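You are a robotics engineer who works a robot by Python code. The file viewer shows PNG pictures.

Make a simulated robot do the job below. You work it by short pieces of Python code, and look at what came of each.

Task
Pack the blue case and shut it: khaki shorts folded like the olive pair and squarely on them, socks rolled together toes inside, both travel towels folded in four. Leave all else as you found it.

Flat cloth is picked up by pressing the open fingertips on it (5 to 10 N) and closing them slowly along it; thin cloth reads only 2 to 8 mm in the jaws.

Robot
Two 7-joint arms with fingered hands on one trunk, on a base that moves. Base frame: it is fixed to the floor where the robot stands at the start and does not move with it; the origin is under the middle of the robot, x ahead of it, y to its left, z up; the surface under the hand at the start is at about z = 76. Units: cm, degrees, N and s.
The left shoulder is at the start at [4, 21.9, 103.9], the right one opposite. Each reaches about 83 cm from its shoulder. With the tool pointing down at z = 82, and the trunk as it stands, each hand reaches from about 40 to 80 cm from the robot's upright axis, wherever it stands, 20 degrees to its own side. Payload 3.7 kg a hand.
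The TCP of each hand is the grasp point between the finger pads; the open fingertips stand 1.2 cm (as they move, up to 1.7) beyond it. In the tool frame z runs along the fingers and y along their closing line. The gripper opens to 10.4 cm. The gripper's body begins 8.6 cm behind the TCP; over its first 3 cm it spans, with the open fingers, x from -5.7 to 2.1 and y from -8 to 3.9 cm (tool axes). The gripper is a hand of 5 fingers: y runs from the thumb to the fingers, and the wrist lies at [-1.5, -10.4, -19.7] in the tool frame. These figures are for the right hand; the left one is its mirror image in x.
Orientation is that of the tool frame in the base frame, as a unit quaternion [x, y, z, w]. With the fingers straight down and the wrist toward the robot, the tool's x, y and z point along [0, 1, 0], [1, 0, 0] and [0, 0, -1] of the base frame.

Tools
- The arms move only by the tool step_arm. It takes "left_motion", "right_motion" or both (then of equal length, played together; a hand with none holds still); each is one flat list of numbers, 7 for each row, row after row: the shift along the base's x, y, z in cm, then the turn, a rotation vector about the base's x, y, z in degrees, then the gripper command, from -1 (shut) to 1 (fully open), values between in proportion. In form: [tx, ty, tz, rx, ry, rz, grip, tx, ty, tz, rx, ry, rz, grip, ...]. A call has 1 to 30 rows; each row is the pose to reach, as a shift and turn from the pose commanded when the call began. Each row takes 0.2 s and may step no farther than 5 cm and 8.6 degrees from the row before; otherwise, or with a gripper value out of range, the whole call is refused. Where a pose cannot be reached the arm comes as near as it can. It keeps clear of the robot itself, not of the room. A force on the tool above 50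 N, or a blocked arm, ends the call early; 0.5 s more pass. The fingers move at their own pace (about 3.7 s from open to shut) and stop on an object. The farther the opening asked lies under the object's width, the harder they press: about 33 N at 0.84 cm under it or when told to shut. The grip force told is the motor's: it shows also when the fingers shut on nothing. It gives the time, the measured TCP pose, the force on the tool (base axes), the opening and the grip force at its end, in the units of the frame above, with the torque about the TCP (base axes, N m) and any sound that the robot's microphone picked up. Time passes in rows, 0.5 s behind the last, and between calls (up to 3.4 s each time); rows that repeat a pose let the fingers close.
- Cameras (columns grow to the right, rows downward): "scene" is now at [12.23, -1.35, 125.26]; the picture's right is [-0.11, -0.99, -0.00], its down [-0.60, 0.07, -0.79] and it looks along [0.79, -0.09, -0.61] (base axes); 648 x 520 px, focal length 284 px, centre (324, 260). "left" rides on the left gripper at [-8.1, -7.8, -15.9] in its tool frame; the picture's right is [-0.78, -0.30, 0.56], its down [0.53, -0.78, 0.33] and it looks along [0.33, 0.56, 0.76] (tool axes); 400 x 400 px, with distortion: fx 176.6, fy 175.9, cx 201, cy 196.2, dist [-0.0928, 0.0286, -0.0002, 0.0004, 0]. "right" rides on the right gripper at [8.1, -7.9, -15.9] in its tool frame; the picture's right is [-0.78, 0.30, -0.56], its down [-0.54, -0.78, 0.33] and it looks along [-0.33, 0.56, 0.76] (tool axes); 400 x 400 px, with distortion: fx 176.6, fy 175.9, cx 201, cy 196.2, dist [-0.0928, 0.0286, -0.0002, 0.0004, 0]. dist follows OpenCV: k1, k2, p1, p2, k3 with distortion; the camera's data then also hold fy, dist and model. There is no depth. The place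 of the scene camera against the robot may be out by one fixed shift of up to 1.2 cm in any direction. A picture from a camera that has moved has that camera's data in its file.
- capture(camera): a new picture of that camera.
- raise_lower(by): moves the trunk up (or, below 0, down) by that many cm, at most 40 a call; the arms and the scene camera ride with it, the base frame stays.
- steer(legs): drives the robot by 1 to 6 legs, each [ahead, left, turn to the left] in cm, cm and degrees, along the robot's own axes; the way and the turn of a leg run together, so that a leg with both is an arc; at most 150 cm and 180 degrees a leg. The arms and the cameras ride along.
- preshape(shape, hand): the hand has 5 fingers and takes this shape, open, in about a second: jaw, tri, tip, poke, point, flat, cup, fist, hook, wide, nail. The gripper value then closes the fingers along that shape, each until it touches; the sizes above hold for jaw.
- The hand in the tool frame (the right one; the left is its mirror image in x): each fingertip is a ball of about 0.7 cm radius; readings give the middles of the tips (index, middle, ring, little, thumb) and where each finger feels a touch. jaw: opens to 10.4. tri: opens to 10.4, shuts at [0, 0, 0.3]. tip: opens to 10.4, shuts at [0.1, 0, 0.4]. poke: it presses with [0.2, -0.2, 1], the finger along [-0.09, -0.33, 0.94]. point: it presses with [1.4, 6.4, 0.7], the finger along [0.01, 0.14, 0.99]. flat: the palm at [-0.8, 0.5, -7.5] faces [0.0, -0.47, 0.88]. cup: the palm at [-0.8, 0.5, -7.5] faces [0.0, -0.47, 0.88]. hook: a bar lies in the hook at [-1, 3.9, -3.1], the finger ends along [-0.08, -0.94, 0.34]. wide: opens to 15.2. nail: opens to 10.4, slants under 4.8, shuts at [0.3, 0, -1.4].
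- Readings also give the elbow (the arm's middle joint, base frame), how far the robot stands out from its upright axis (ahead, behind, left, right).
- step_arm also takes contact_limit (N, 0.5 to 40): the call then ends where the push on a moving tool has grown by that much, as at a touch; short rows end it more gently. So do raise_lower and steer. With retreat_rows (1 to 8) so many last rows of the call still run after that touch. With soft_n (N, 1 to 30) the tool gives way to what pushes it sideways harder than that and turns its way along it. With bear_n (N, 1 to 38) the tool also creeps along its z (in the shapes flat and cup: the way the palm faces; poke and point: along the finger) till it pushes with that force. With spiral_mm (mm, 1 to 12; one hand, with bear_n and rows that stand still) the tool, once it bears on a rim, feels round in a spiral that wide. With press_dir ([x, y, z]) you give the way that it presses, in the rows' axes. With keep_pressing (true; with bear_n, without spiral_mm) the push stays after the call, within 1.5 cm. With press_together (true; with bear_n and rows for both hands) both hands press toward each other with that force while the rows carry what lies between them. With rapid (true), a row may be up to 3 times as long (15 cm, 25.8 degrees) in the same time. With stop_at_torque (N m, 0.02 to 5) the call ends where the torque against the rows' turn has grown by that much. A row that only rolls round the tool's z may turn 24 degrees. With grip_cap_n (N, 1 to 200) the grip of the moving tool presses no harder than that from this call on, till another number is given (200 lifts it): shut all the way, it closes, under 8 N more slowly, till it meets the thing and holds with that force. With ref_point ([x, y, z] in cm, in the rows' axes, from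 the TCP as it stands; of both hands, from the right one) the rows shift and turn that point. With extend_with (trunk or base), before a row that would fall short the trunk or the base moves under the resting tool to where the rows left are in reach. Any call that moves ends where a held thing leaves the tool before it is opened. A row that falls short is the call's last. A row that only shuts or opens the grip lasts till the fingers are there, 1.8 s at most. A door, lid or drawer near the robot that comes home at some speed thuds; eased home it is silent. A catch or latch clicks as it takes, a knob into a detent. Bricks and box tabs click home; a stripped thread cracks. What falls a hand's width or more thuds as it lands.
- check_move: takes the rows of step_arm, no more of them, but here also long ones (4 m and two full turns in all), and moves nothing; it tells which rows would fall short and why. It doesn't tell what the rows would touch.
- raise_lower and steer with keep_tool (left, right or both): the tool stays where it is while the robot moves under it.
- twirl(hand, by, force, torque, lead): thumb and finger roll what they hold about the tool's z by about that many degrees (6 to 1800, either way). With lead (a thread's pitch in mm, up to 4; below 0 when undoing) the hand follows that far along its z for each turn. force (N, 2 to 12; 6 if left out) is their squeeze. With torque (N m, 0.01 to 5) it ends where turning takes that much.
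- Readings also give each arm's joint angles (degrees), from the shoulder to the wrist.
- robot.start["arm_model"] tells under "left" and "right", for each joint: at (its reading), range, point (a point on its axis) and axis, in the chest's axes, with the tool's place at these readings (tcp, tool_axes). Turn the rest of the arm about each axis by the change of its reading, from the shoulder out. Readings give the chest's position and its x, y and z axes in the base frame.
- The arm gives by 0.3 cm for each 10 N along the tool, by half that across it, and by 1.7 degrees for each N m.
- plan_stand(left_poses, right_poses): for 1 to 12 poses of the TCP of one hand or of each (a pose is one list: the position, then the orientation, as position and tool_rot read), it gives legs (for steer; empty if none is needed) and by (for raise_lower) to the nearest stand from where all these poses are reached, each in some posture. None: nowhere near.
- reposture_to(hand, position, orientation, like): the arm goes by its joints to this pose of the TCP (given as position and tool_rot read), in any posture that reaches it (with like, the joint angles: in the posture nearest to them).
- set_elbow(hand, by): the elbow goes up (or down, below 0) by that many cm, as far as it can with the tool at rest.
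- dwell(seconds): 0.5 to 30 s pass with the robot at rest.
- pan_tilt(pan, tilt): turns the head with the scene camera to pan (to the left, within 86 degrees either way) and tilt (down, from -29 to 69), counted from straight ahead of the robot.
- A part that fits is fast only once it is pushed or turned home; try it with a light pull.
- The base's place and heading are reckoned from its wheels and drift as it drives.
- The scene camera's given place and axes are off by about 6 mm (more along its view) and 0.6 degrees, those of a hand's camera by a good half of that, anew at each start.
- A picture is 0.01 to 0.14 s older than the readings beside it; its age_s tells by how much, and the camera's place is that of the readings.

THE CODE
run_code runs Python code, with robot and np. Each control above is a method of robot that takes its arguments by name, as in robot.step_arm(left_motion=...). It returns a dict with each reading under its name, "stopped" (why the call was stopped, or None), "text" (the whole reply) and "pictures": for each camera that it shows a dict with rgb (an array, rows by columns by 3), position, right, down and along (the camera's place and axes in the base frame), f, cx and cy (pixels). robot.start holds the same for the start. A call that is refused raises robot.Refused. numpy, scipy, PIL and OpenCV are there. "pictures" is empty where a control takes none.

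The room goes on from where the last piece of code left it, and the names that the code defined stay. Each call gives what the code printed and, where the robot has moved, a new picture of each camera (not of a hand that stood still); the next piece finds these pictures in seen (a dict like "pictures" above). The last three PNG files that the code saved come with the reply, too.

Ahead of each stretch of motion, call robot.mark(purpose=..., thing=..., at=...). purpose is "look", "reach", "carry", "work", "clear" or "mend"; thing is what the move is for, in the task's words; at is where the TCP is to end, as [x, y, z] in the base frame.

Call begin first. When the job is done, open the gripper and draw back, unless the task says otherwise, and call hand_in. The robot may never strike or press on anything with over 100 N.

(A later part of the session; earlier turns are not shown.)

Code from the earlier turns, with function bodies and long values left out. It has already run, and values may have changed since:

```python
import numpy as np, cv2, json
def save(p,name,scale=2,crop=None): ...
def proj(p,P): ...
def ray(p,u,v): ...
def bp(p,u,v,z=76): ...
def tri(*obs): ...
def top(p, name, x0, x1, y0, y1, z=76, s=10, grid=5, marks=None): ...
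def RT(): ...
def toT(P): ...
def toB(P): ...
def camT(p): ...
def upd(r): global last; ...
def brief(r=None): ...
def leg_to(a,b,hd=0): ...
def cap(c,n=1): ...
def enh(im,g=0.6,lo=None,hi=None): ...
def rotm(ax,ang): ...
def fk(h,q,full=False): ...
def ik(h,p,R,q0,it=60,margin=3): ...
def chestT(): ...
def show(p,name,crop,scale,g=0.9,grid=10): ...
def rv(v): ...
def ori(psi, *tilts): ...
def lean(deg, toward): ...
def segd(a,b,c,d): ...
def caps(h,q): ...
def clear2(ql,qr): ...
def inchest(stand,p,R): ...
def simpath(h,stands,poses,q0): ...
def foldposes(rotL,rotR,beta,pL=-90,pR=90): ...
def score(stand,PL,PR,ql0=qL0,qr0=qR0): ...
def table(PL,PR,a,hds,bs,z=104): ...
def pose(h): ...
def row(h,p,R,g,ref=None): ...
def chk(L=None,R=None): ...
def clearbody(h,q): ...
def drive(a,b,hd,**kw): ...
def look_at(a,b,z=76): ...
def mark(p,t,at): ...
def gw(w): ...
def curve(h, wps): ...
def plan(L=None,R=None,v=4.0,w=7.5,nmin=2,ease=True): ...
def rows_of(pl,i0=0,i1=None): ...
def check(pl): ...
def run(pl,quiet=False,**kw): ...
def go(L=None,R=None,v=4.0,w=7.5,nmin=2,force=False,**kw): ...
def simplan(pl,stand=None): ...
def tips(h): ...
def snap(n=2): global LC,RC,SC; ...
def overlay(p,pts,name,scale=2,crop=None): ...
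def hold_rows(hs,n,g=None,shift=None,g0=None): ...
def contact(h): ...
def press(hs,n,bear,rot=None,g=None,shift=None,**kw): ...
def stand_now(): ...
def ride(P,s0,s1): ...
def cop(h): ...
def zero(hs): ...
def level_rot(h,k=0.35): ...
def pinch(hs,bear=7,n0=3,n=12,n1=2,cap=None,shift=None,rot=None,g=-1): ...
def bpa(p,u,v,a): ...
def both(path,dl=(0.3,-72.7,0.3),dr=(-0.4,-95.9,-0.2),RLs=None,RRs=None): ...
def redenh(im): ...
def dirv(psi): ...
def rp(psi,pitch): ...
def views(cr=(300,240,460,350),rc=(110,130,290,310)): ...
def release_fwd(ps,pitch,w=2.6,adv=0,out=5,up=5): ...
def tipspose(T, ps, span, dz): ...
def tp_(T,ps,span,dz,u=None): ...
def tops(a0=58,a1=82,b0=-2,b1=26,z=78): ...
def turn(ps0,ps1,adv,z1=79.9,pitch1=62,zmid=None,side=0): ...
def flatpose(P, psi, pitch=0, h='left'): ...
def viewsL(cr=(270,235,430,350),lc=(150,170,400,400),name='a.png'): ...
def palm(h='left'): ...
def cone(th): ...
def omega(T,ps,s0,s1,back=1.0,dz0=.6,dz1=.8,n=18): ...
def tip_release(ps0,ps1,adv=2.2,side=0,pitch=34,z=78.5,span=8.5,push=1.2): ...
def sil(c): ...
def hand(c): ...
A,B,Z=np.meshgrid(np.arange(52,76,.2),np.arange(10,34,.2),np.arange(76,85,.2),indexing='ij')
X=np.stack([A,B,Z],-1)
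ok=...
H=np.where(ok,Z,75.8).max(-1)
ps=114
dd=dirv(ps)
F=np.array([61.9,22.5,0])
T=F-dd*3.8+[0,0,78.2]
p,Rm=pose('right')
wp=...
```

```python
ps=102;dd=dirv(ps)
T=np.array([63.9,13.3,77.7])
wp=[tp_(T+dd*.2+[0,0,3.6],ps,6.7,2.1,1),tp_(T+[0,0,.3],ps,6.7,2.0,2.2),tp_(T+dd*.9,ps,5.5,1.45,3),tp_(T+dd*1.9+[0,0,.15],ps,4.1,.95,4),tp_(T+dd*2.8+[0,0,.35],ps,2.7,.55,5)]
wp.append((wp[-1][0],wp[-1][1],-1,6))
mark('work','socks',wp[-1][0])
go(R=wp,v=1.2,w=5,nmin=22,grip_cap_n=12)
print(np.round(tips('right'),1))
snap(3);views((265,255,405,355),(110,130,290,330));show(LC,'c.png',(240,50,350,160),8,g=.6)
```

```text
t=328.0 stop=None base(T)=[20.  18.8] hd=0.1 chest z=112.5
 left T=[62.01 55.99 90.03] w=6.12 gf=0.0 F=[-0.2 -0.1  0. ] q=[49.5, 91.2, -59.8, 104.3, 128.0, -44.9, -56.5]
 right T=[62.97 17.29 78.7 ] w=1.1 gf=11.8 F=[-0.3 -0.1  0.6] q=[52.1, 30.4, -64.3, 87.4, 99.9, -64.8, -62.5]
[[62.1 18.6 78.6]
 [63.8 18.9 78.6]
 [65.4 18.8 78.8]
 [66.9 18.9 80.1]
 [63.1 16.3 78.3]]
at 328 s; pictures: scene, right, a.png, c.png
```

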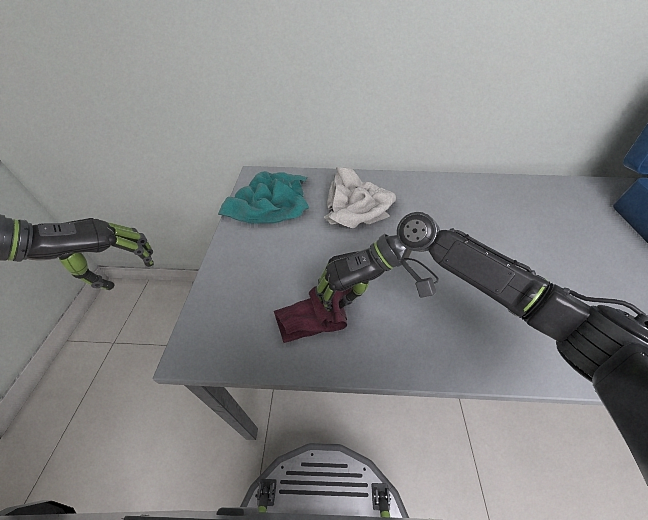

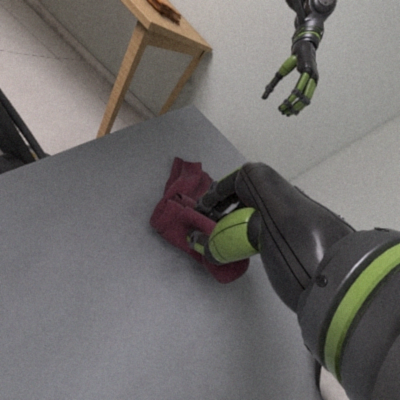

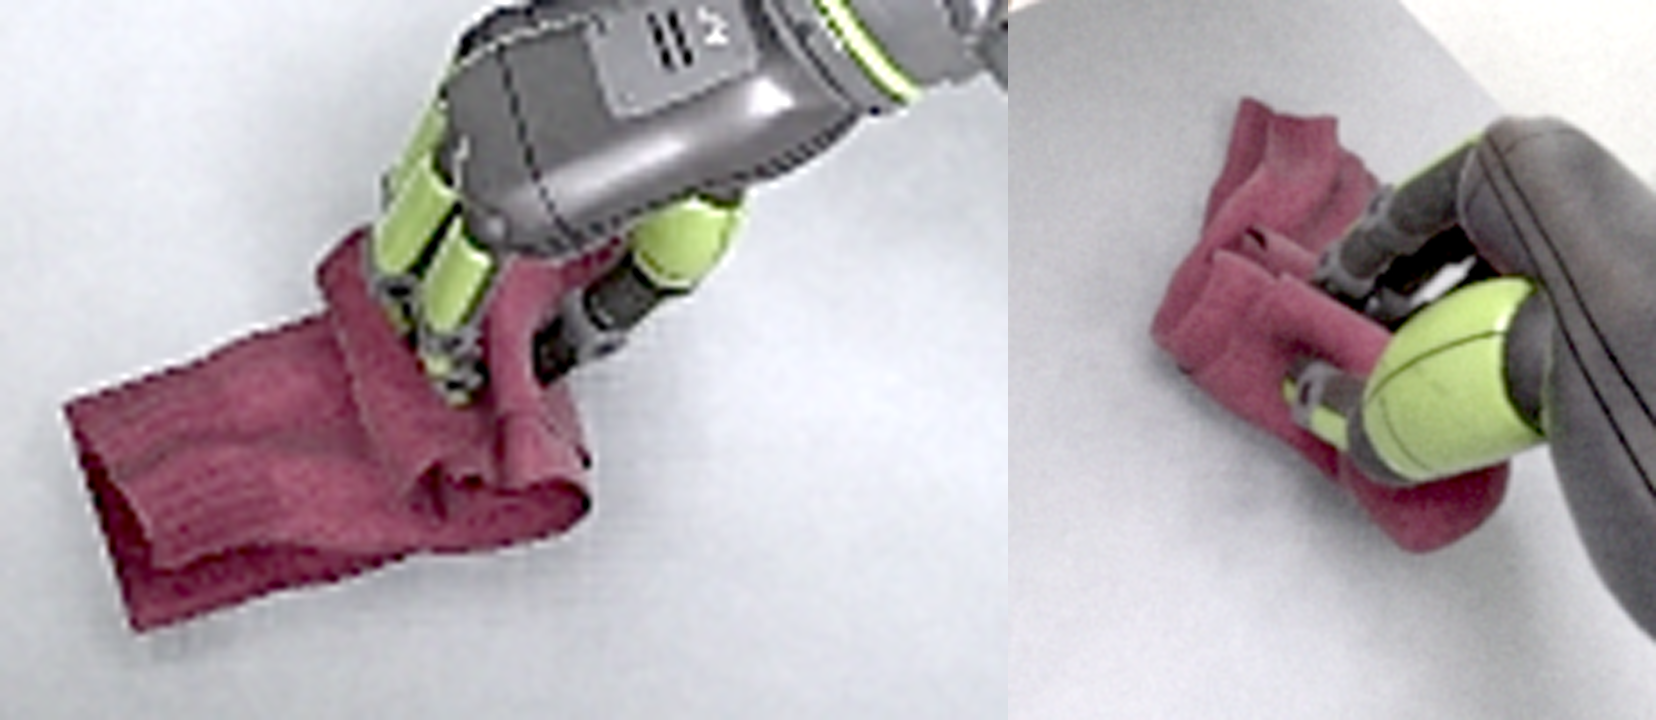

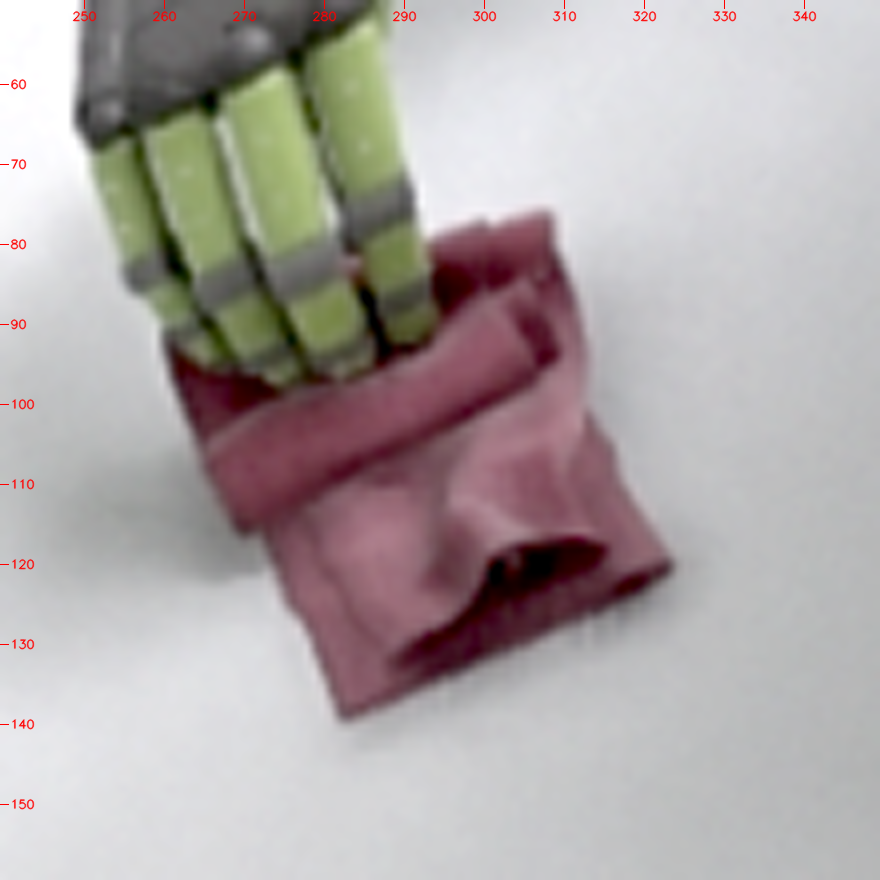

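```python
wp=[(np.array([63.2,16.8,80.3]),rp(103,3),-1,1),(np.array([63.5,15.8,81.6]),rp(105,28),-1,2),(np.array([63.6,15.4,81.6]),rp(107,60),-1,3.2)]
mark('work','socks',[61.3,21.3,79.3])
go(R=wp,v=1.0,w=6.5)
snap(3);views((275,255,415,355),(110,130,290,330));show(LC,'c.png',(240,40,350,150),8,g=.6)
```

```text
t=331.0 stop=None base(T)=[20.  18.8] hd=0.1 chest z=112.5
 left T=[62.   56.02 90.02] w=6.12 gf=0.0 F=[-0.1  0.3 -0.2] q=[49.5, 91.3, -59.8, 104.5, 127.7, -44.8, -56.2]
 right T=[63.68 15.39 81.59] w=0.87 gf=11.9 F=[-0.2 -0.1  0.3] q=[77.2, 0.3, -96.3, 79.5, 68.1, -102.3, -26.4]
at 336 s; pictures: scene, right, a.png, c.png
```

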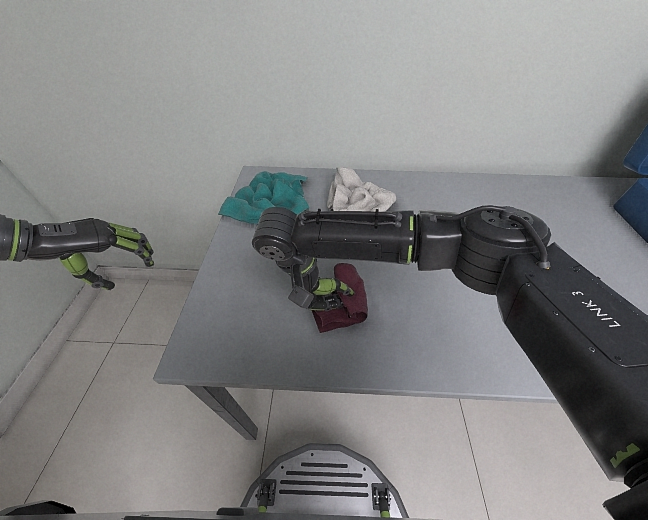

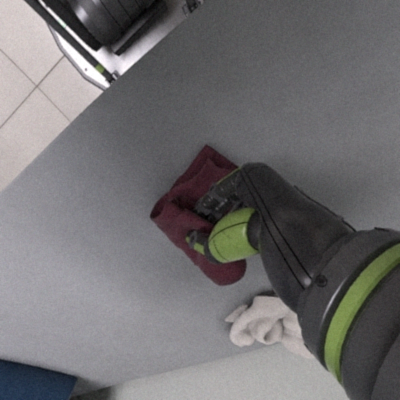

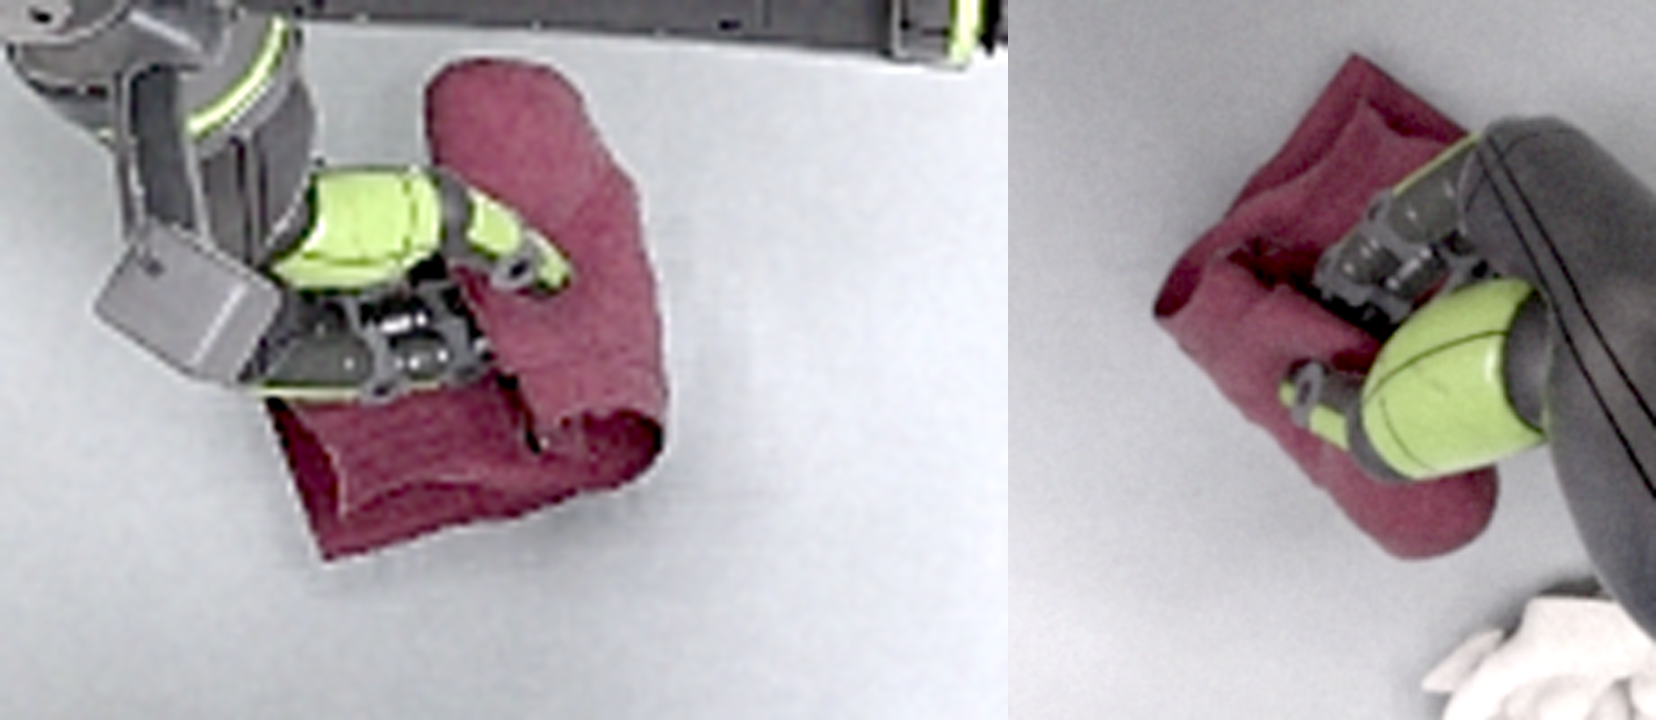

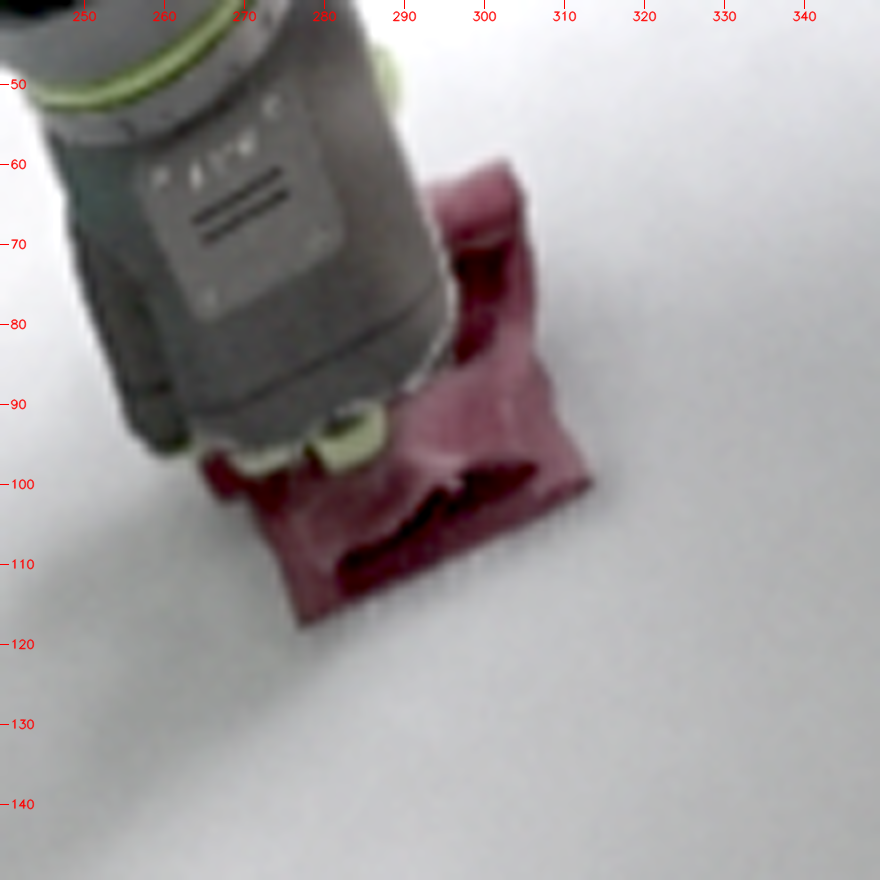

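```python
wp=[(np.array([64.0,14.2,81.0]),rp(107,30),-1,1),(np.array([64.6,12.3,79.6]),rp(107,6),-1,2),(np.array([65.1,10.8,78.8]),rp(107,-3),-1,2.8)]
mark('mend','socks',wp[-1][0])
go(R=wp,v=1.2,w=7)
snap(3);views((290,245,430,345),(110,130,290,330));show(LC,'c.png',(230,30,340,140),8,g=.6);tops(54,78,0,30,z=77.5);print(np.round(tips('right'),1))
```

```text
t=338.7 stop=None base(T)=[20.  18.8] hd=0.1 chest z=112.4
 left T=[62.   55.99 90.03] w=6.12 gf=0.1 F=[-0.1 -0.   0. ] q=[49.6, 91.3, -59.8, 104.3, 128.0, -45.0, -56.4]
 right T=[65.02 10.8  78.78] w=0.91 gf=11.8 F=[-0.4  0.6  1.2] q=[57.8, 33.9, -67.0, 84.1, 100.1, -73.1, -67.7]
[[64.  11.9 78.3]
 [65.8 12.3 78.4]
 [67.5 12.3 78.7]
 [68.9 12.8 80. ]
 [65.2  9.8 78.6]]
at 343 s; pictures: scene, right, a.png, c.png, b.png
```

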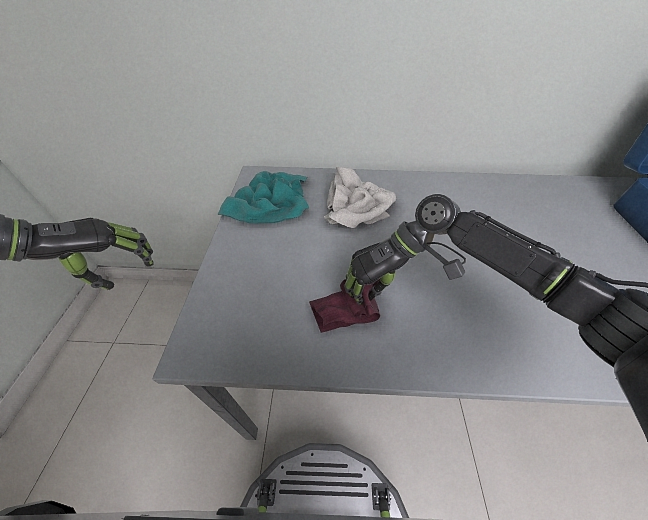

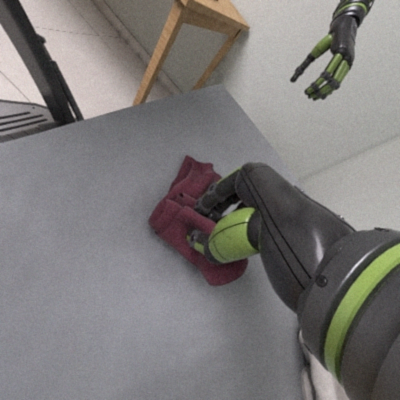

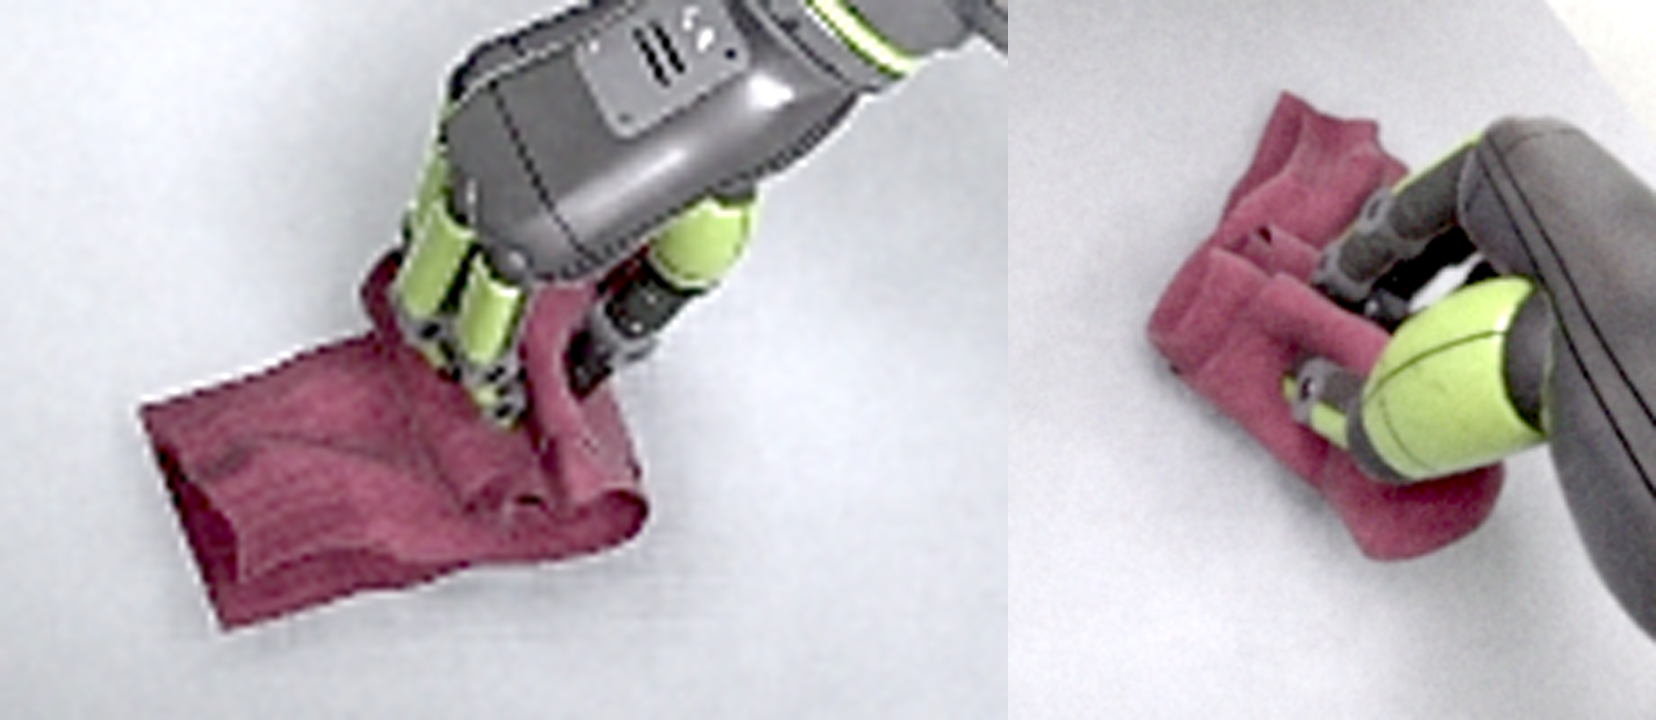

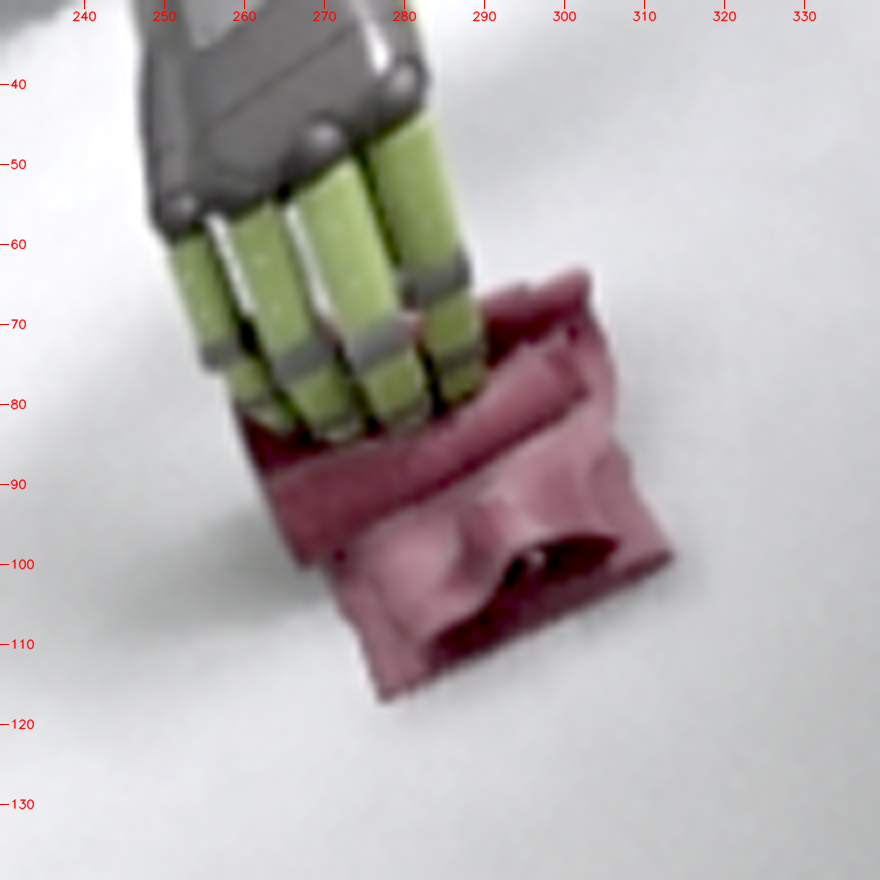

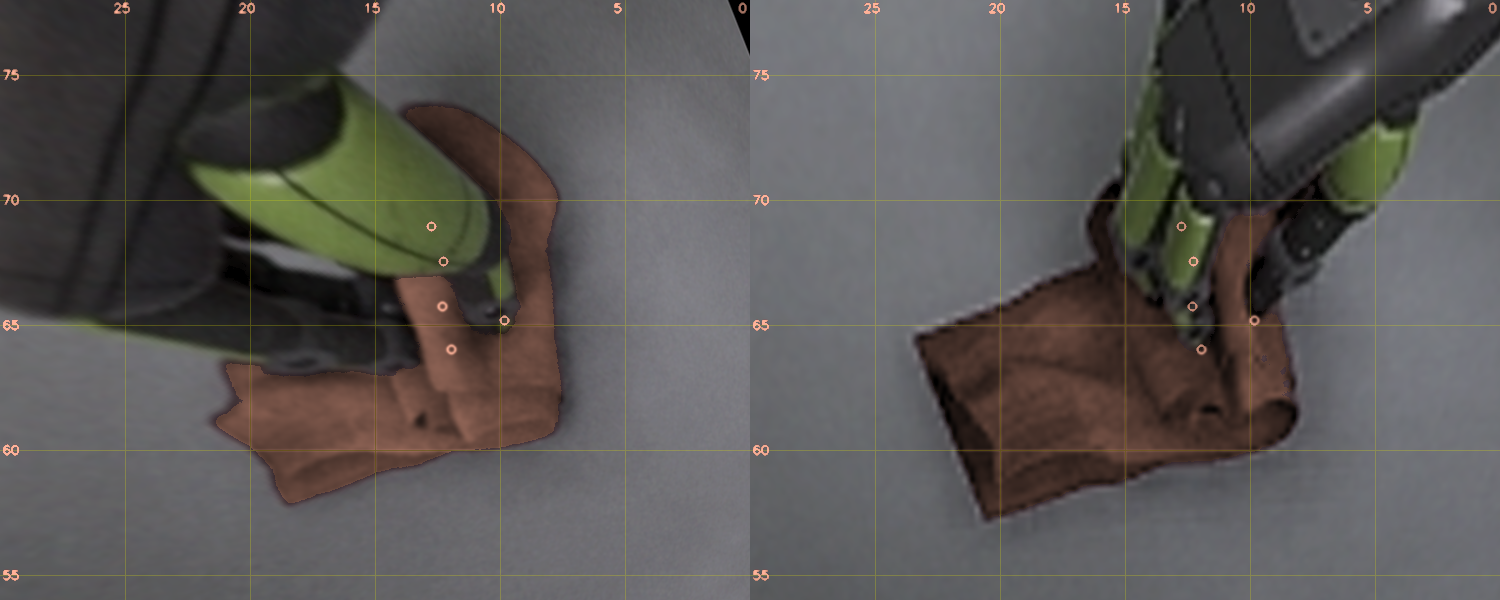

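```python
p,Rm=pose('right');dd=dirv(107)
wp=[(p-dd*.8+[0,0,.15],Rm,gw(2.8),1.2),(p-dd*1.0+[0,0,1.6],rp(108,-2),gw(3.9),2.2),(p+dd*.2+[0,0,3.9],rp(110,3),gw(4.6),3.2),(np.array([64.2,13.2,82.6]),rp(112,8),gw(4.9),4.1)]
mark('reach','socks',wp[-1][0])
go(R=wp,v=1.6,w=6,nmin=11)
snap(3);views((290,245,430,345),(110,130,290,330));show(LC,'c.png',(230,30,340,140),8,g=.6);tops(54,78,0,30,z=77.5);print(np.round(tips('right'),1))
```

```text
t=346.3 stop=None base(T)=[20.  18.8] hd=0.1 chest z=112.4
 left T=[62.   56.   90.03] w=6.12 gf=0.0 F=[-0.1 -0.  -0.1] q=[49.6, 91.3, -59.8, 104.3, 128.0, -45.0, -56.4]
 right T=[64.19 13.22 82.5 ] w=4.83 gf=0.0 F=[-0.2  0.  -0.3] q=[66.6, 29.0, -72.4, 89.4, 94.0, -78.7, -56.9]
[[62.5 15.9 81.7]
 [64.1 16.4 81.7]
 [65.6 17.3 82. ]
 [66.8 18.1 83.2]
 [65.5 10.3 82.6]]
at 346 s; pictures: scene, right, a.png, c.png, b.png
```

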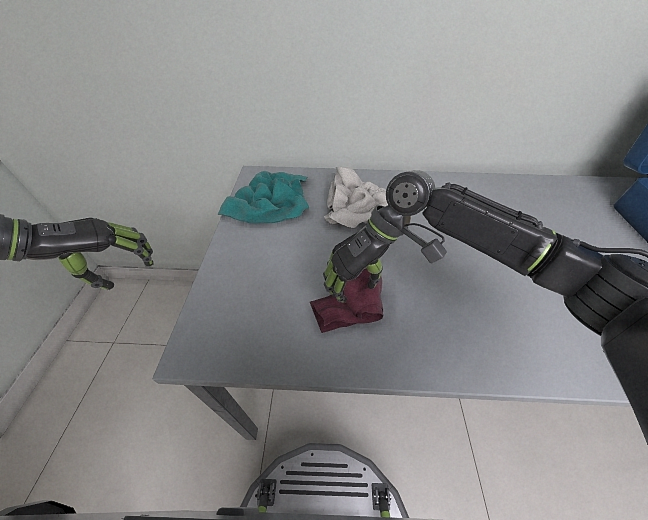

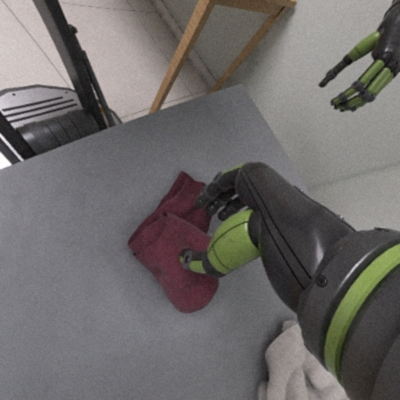

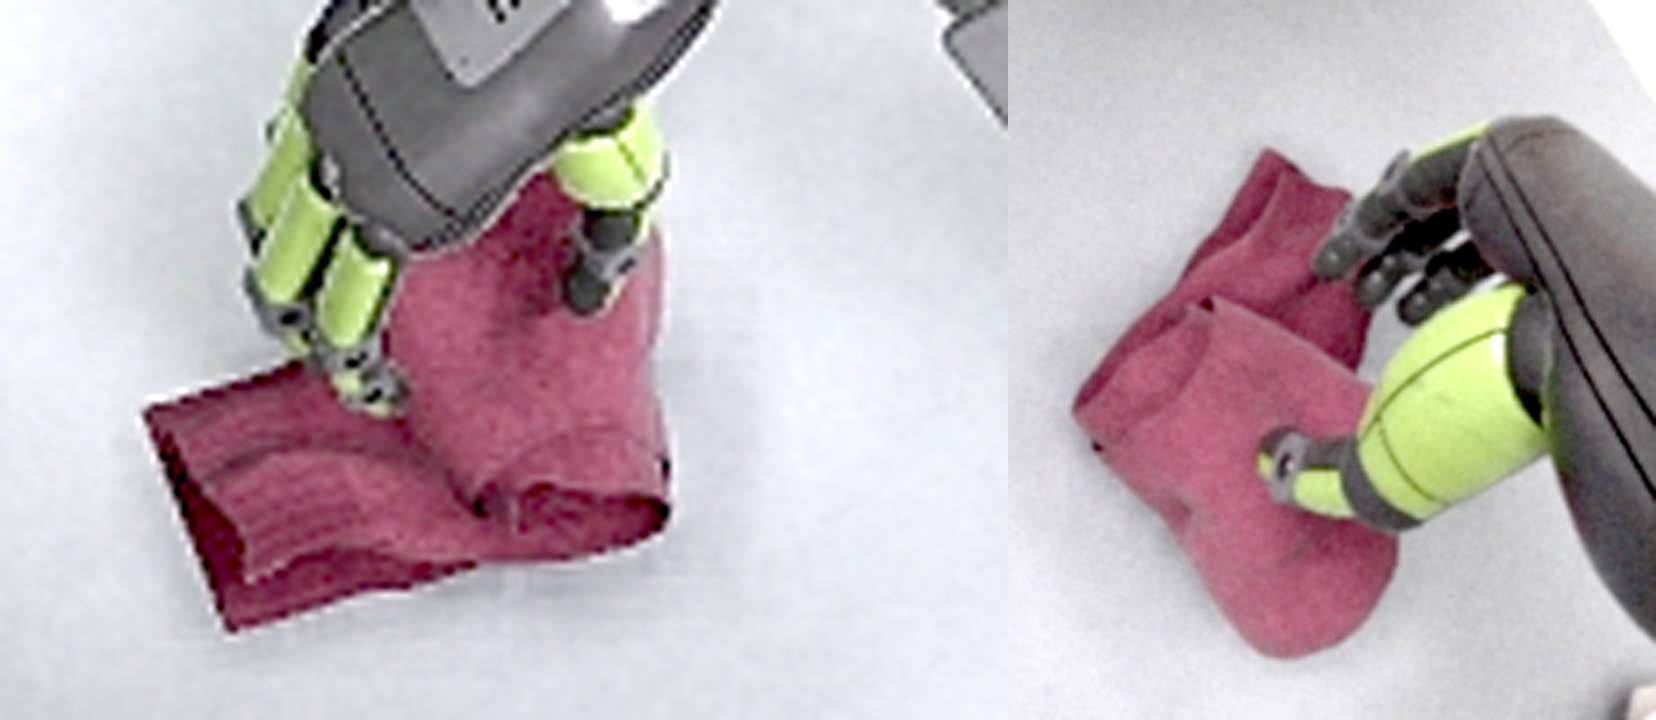

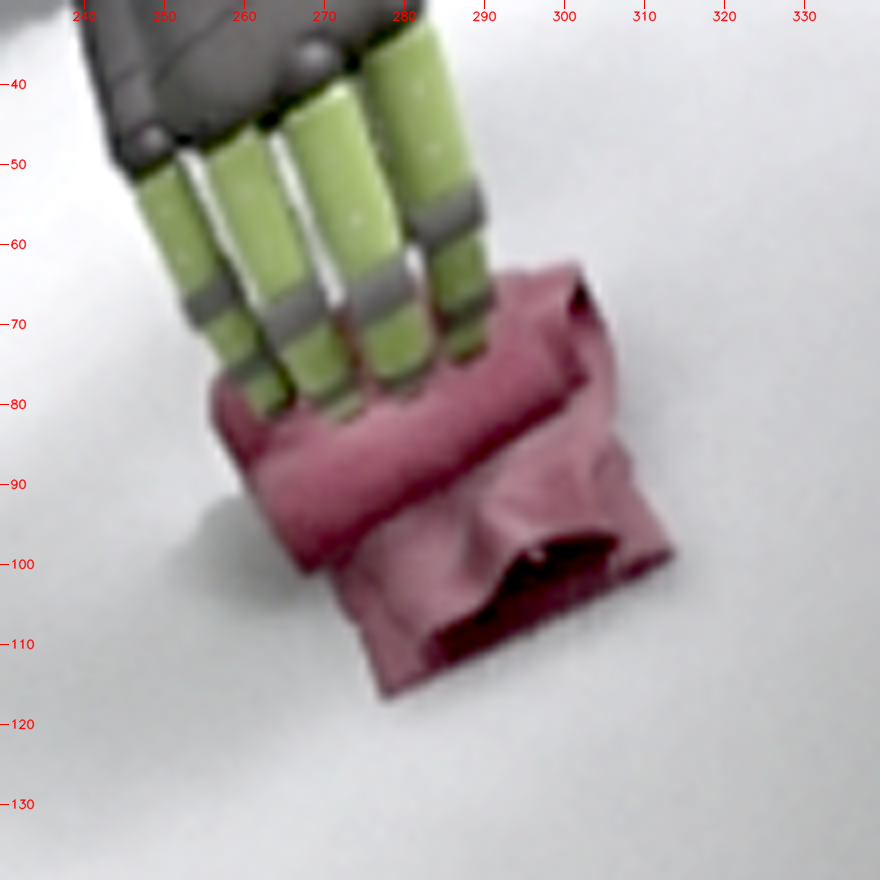

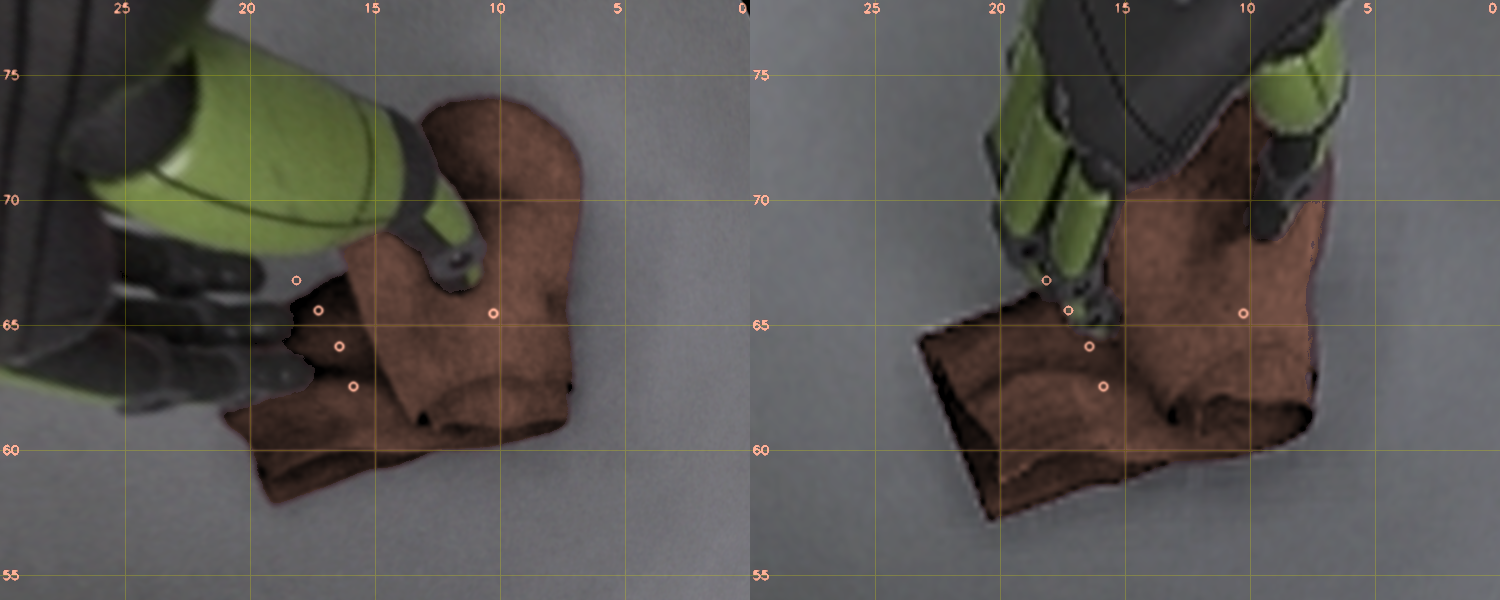

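```python
ps=113;dd=dirv(ps)
T=np.array([65.55,10.1,78.6])
wp=[tp_(T+[0,0,1.3],ps,6.2,-1.2,1),tp_(T+dd*.3,ps,5.7,-1.05,2),tp_(T+dd*1.1+[0,0,-.3],ps,4.4,-.7,3),tp_(T+dd*1.8+[0,0,-.35],ps,3.3,-.5,4)]
wp.append((wp[-1][0],wp[-1][1],gw(1.0),4.8))
mark('work','socks',wp[-1][0])
go(R=wp,v=1.0,w=5,nmin=16,grip_cap_n=8)
print(np.round(tips('right'),1))
snap(3);views((290,245,430,345),(110,130,290,330));show(LC,'c.png',(230,30,340,140),8,g=.6)
```

```text
t=350.3 stop=None base(T)=[20.  18.8] hd=0.1 chest z=112.4
 left T=[62.   56.   90.03] w=6.12 gf=0.0 F=[-0.2  0.   0. ] q=[49.6, 91.3, -59.8, 104.3, 127.9, -45.0, -56.4]
 right T=[64.19 13.3  78.4 ] w=1.63 gf=8.4 F=[ 0.1 -0.4  1.1] q=[63.2, 27.6, -74.2, 86.5, 90.7, -76.3, -60.5]
[[63.1 14.2 77.9]
 [64.6 15.  77.8]
 [66.3 15.4 78.1]
 [67.6 16.4 79.4]
 [64.5 12.4 78.5]]
at 355 s; pictures: scene, right, a.png, c.png
```

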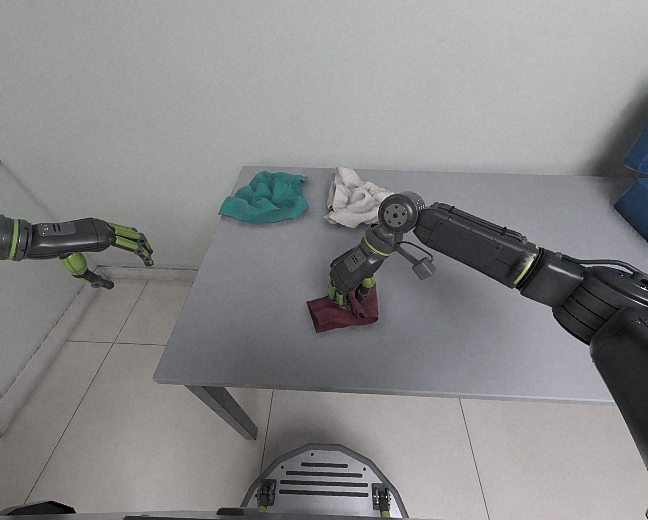

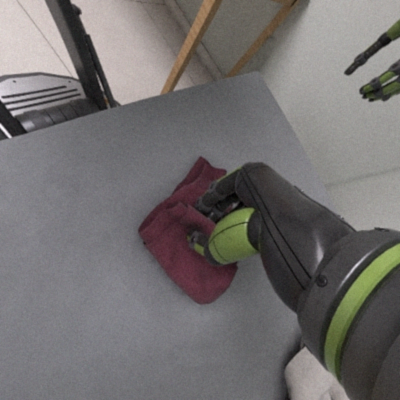

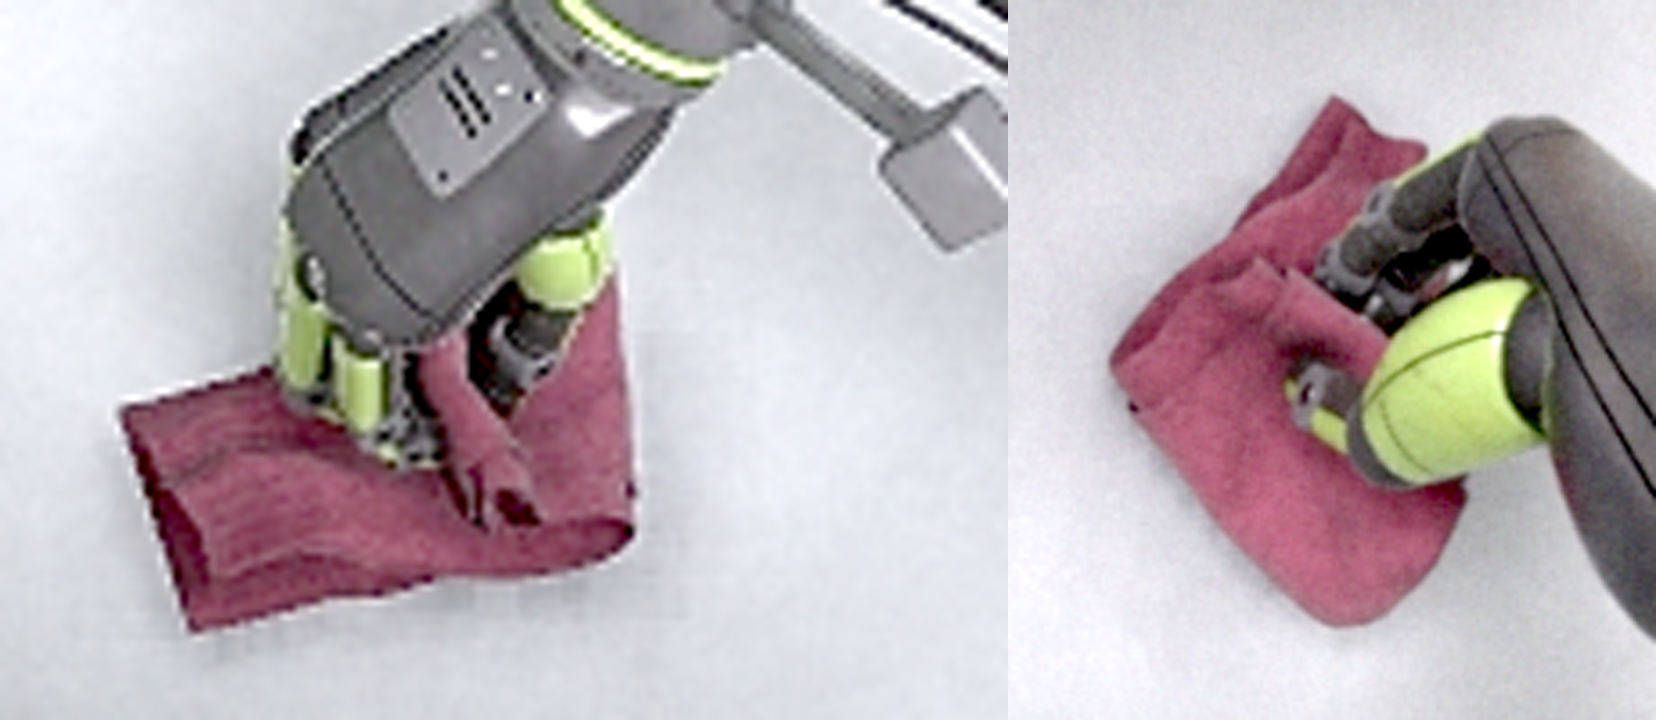

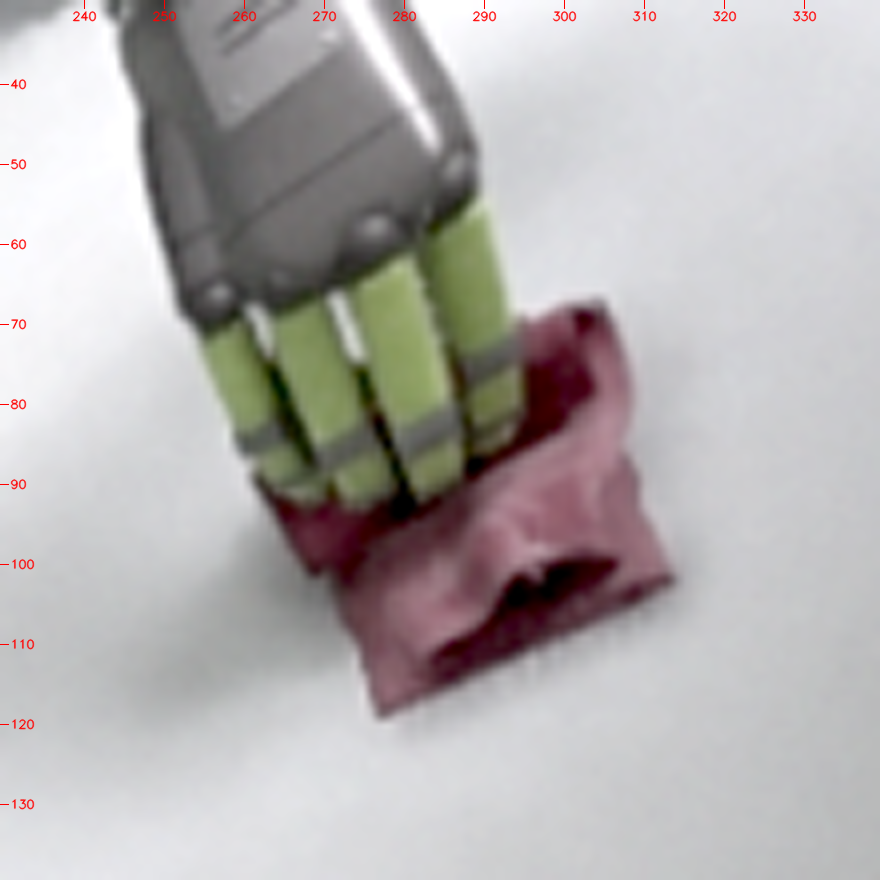

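```python
p,Rm=pose('right');b_=dirv(291)
p1=p+b_*6.5+[0,0,.7]
mark('work','socks',p1)
go(R=[(p+[0,0,.8]+b_*.2,Rm,-1,1),(p+[0,0,1.2]+b_*3,rp(110,10),-1,2.2),(p1,rp(106,14),-1,3.4)],v=.7,nmin=9,grip_cap_n=8)
print(np.round(tips('right'),1))
snap(3);views((295,240,435,340),(110,130,290,330));show(LC,'c.png',(230,25,340,135),8,g=.6);tops(54,78,-3,27,z=77.5)
```

```text
t=357.8 stop=None base(T)=[20.  18.8] hd=0.1 chest z=112.5
 left T=[62.   55.99 90.02] w=6.12 gf=0.0 F=[-0.3  0.   0.1] q=[49.5, 91.3, -59.8, 104.3, 128.0, -44.9, -56.6]
 right T=[66.51  7.24 79.13] w=1.56 gf=8.4 F=[-0.4  0.7  0.5] q=[65.3, 33.7, -74.4, 87.1, 88.9, -77.2, -58.0]
[[65.6  8.2 78.5]
 [67.1  8.8 78.5]
 [68.9  9.  78.9]
 [70.2  9.9 79.9]
 [66.7  6.4 79.3]]
at 358 s; pictures: scene, right, a.png, c.png, b.png
```

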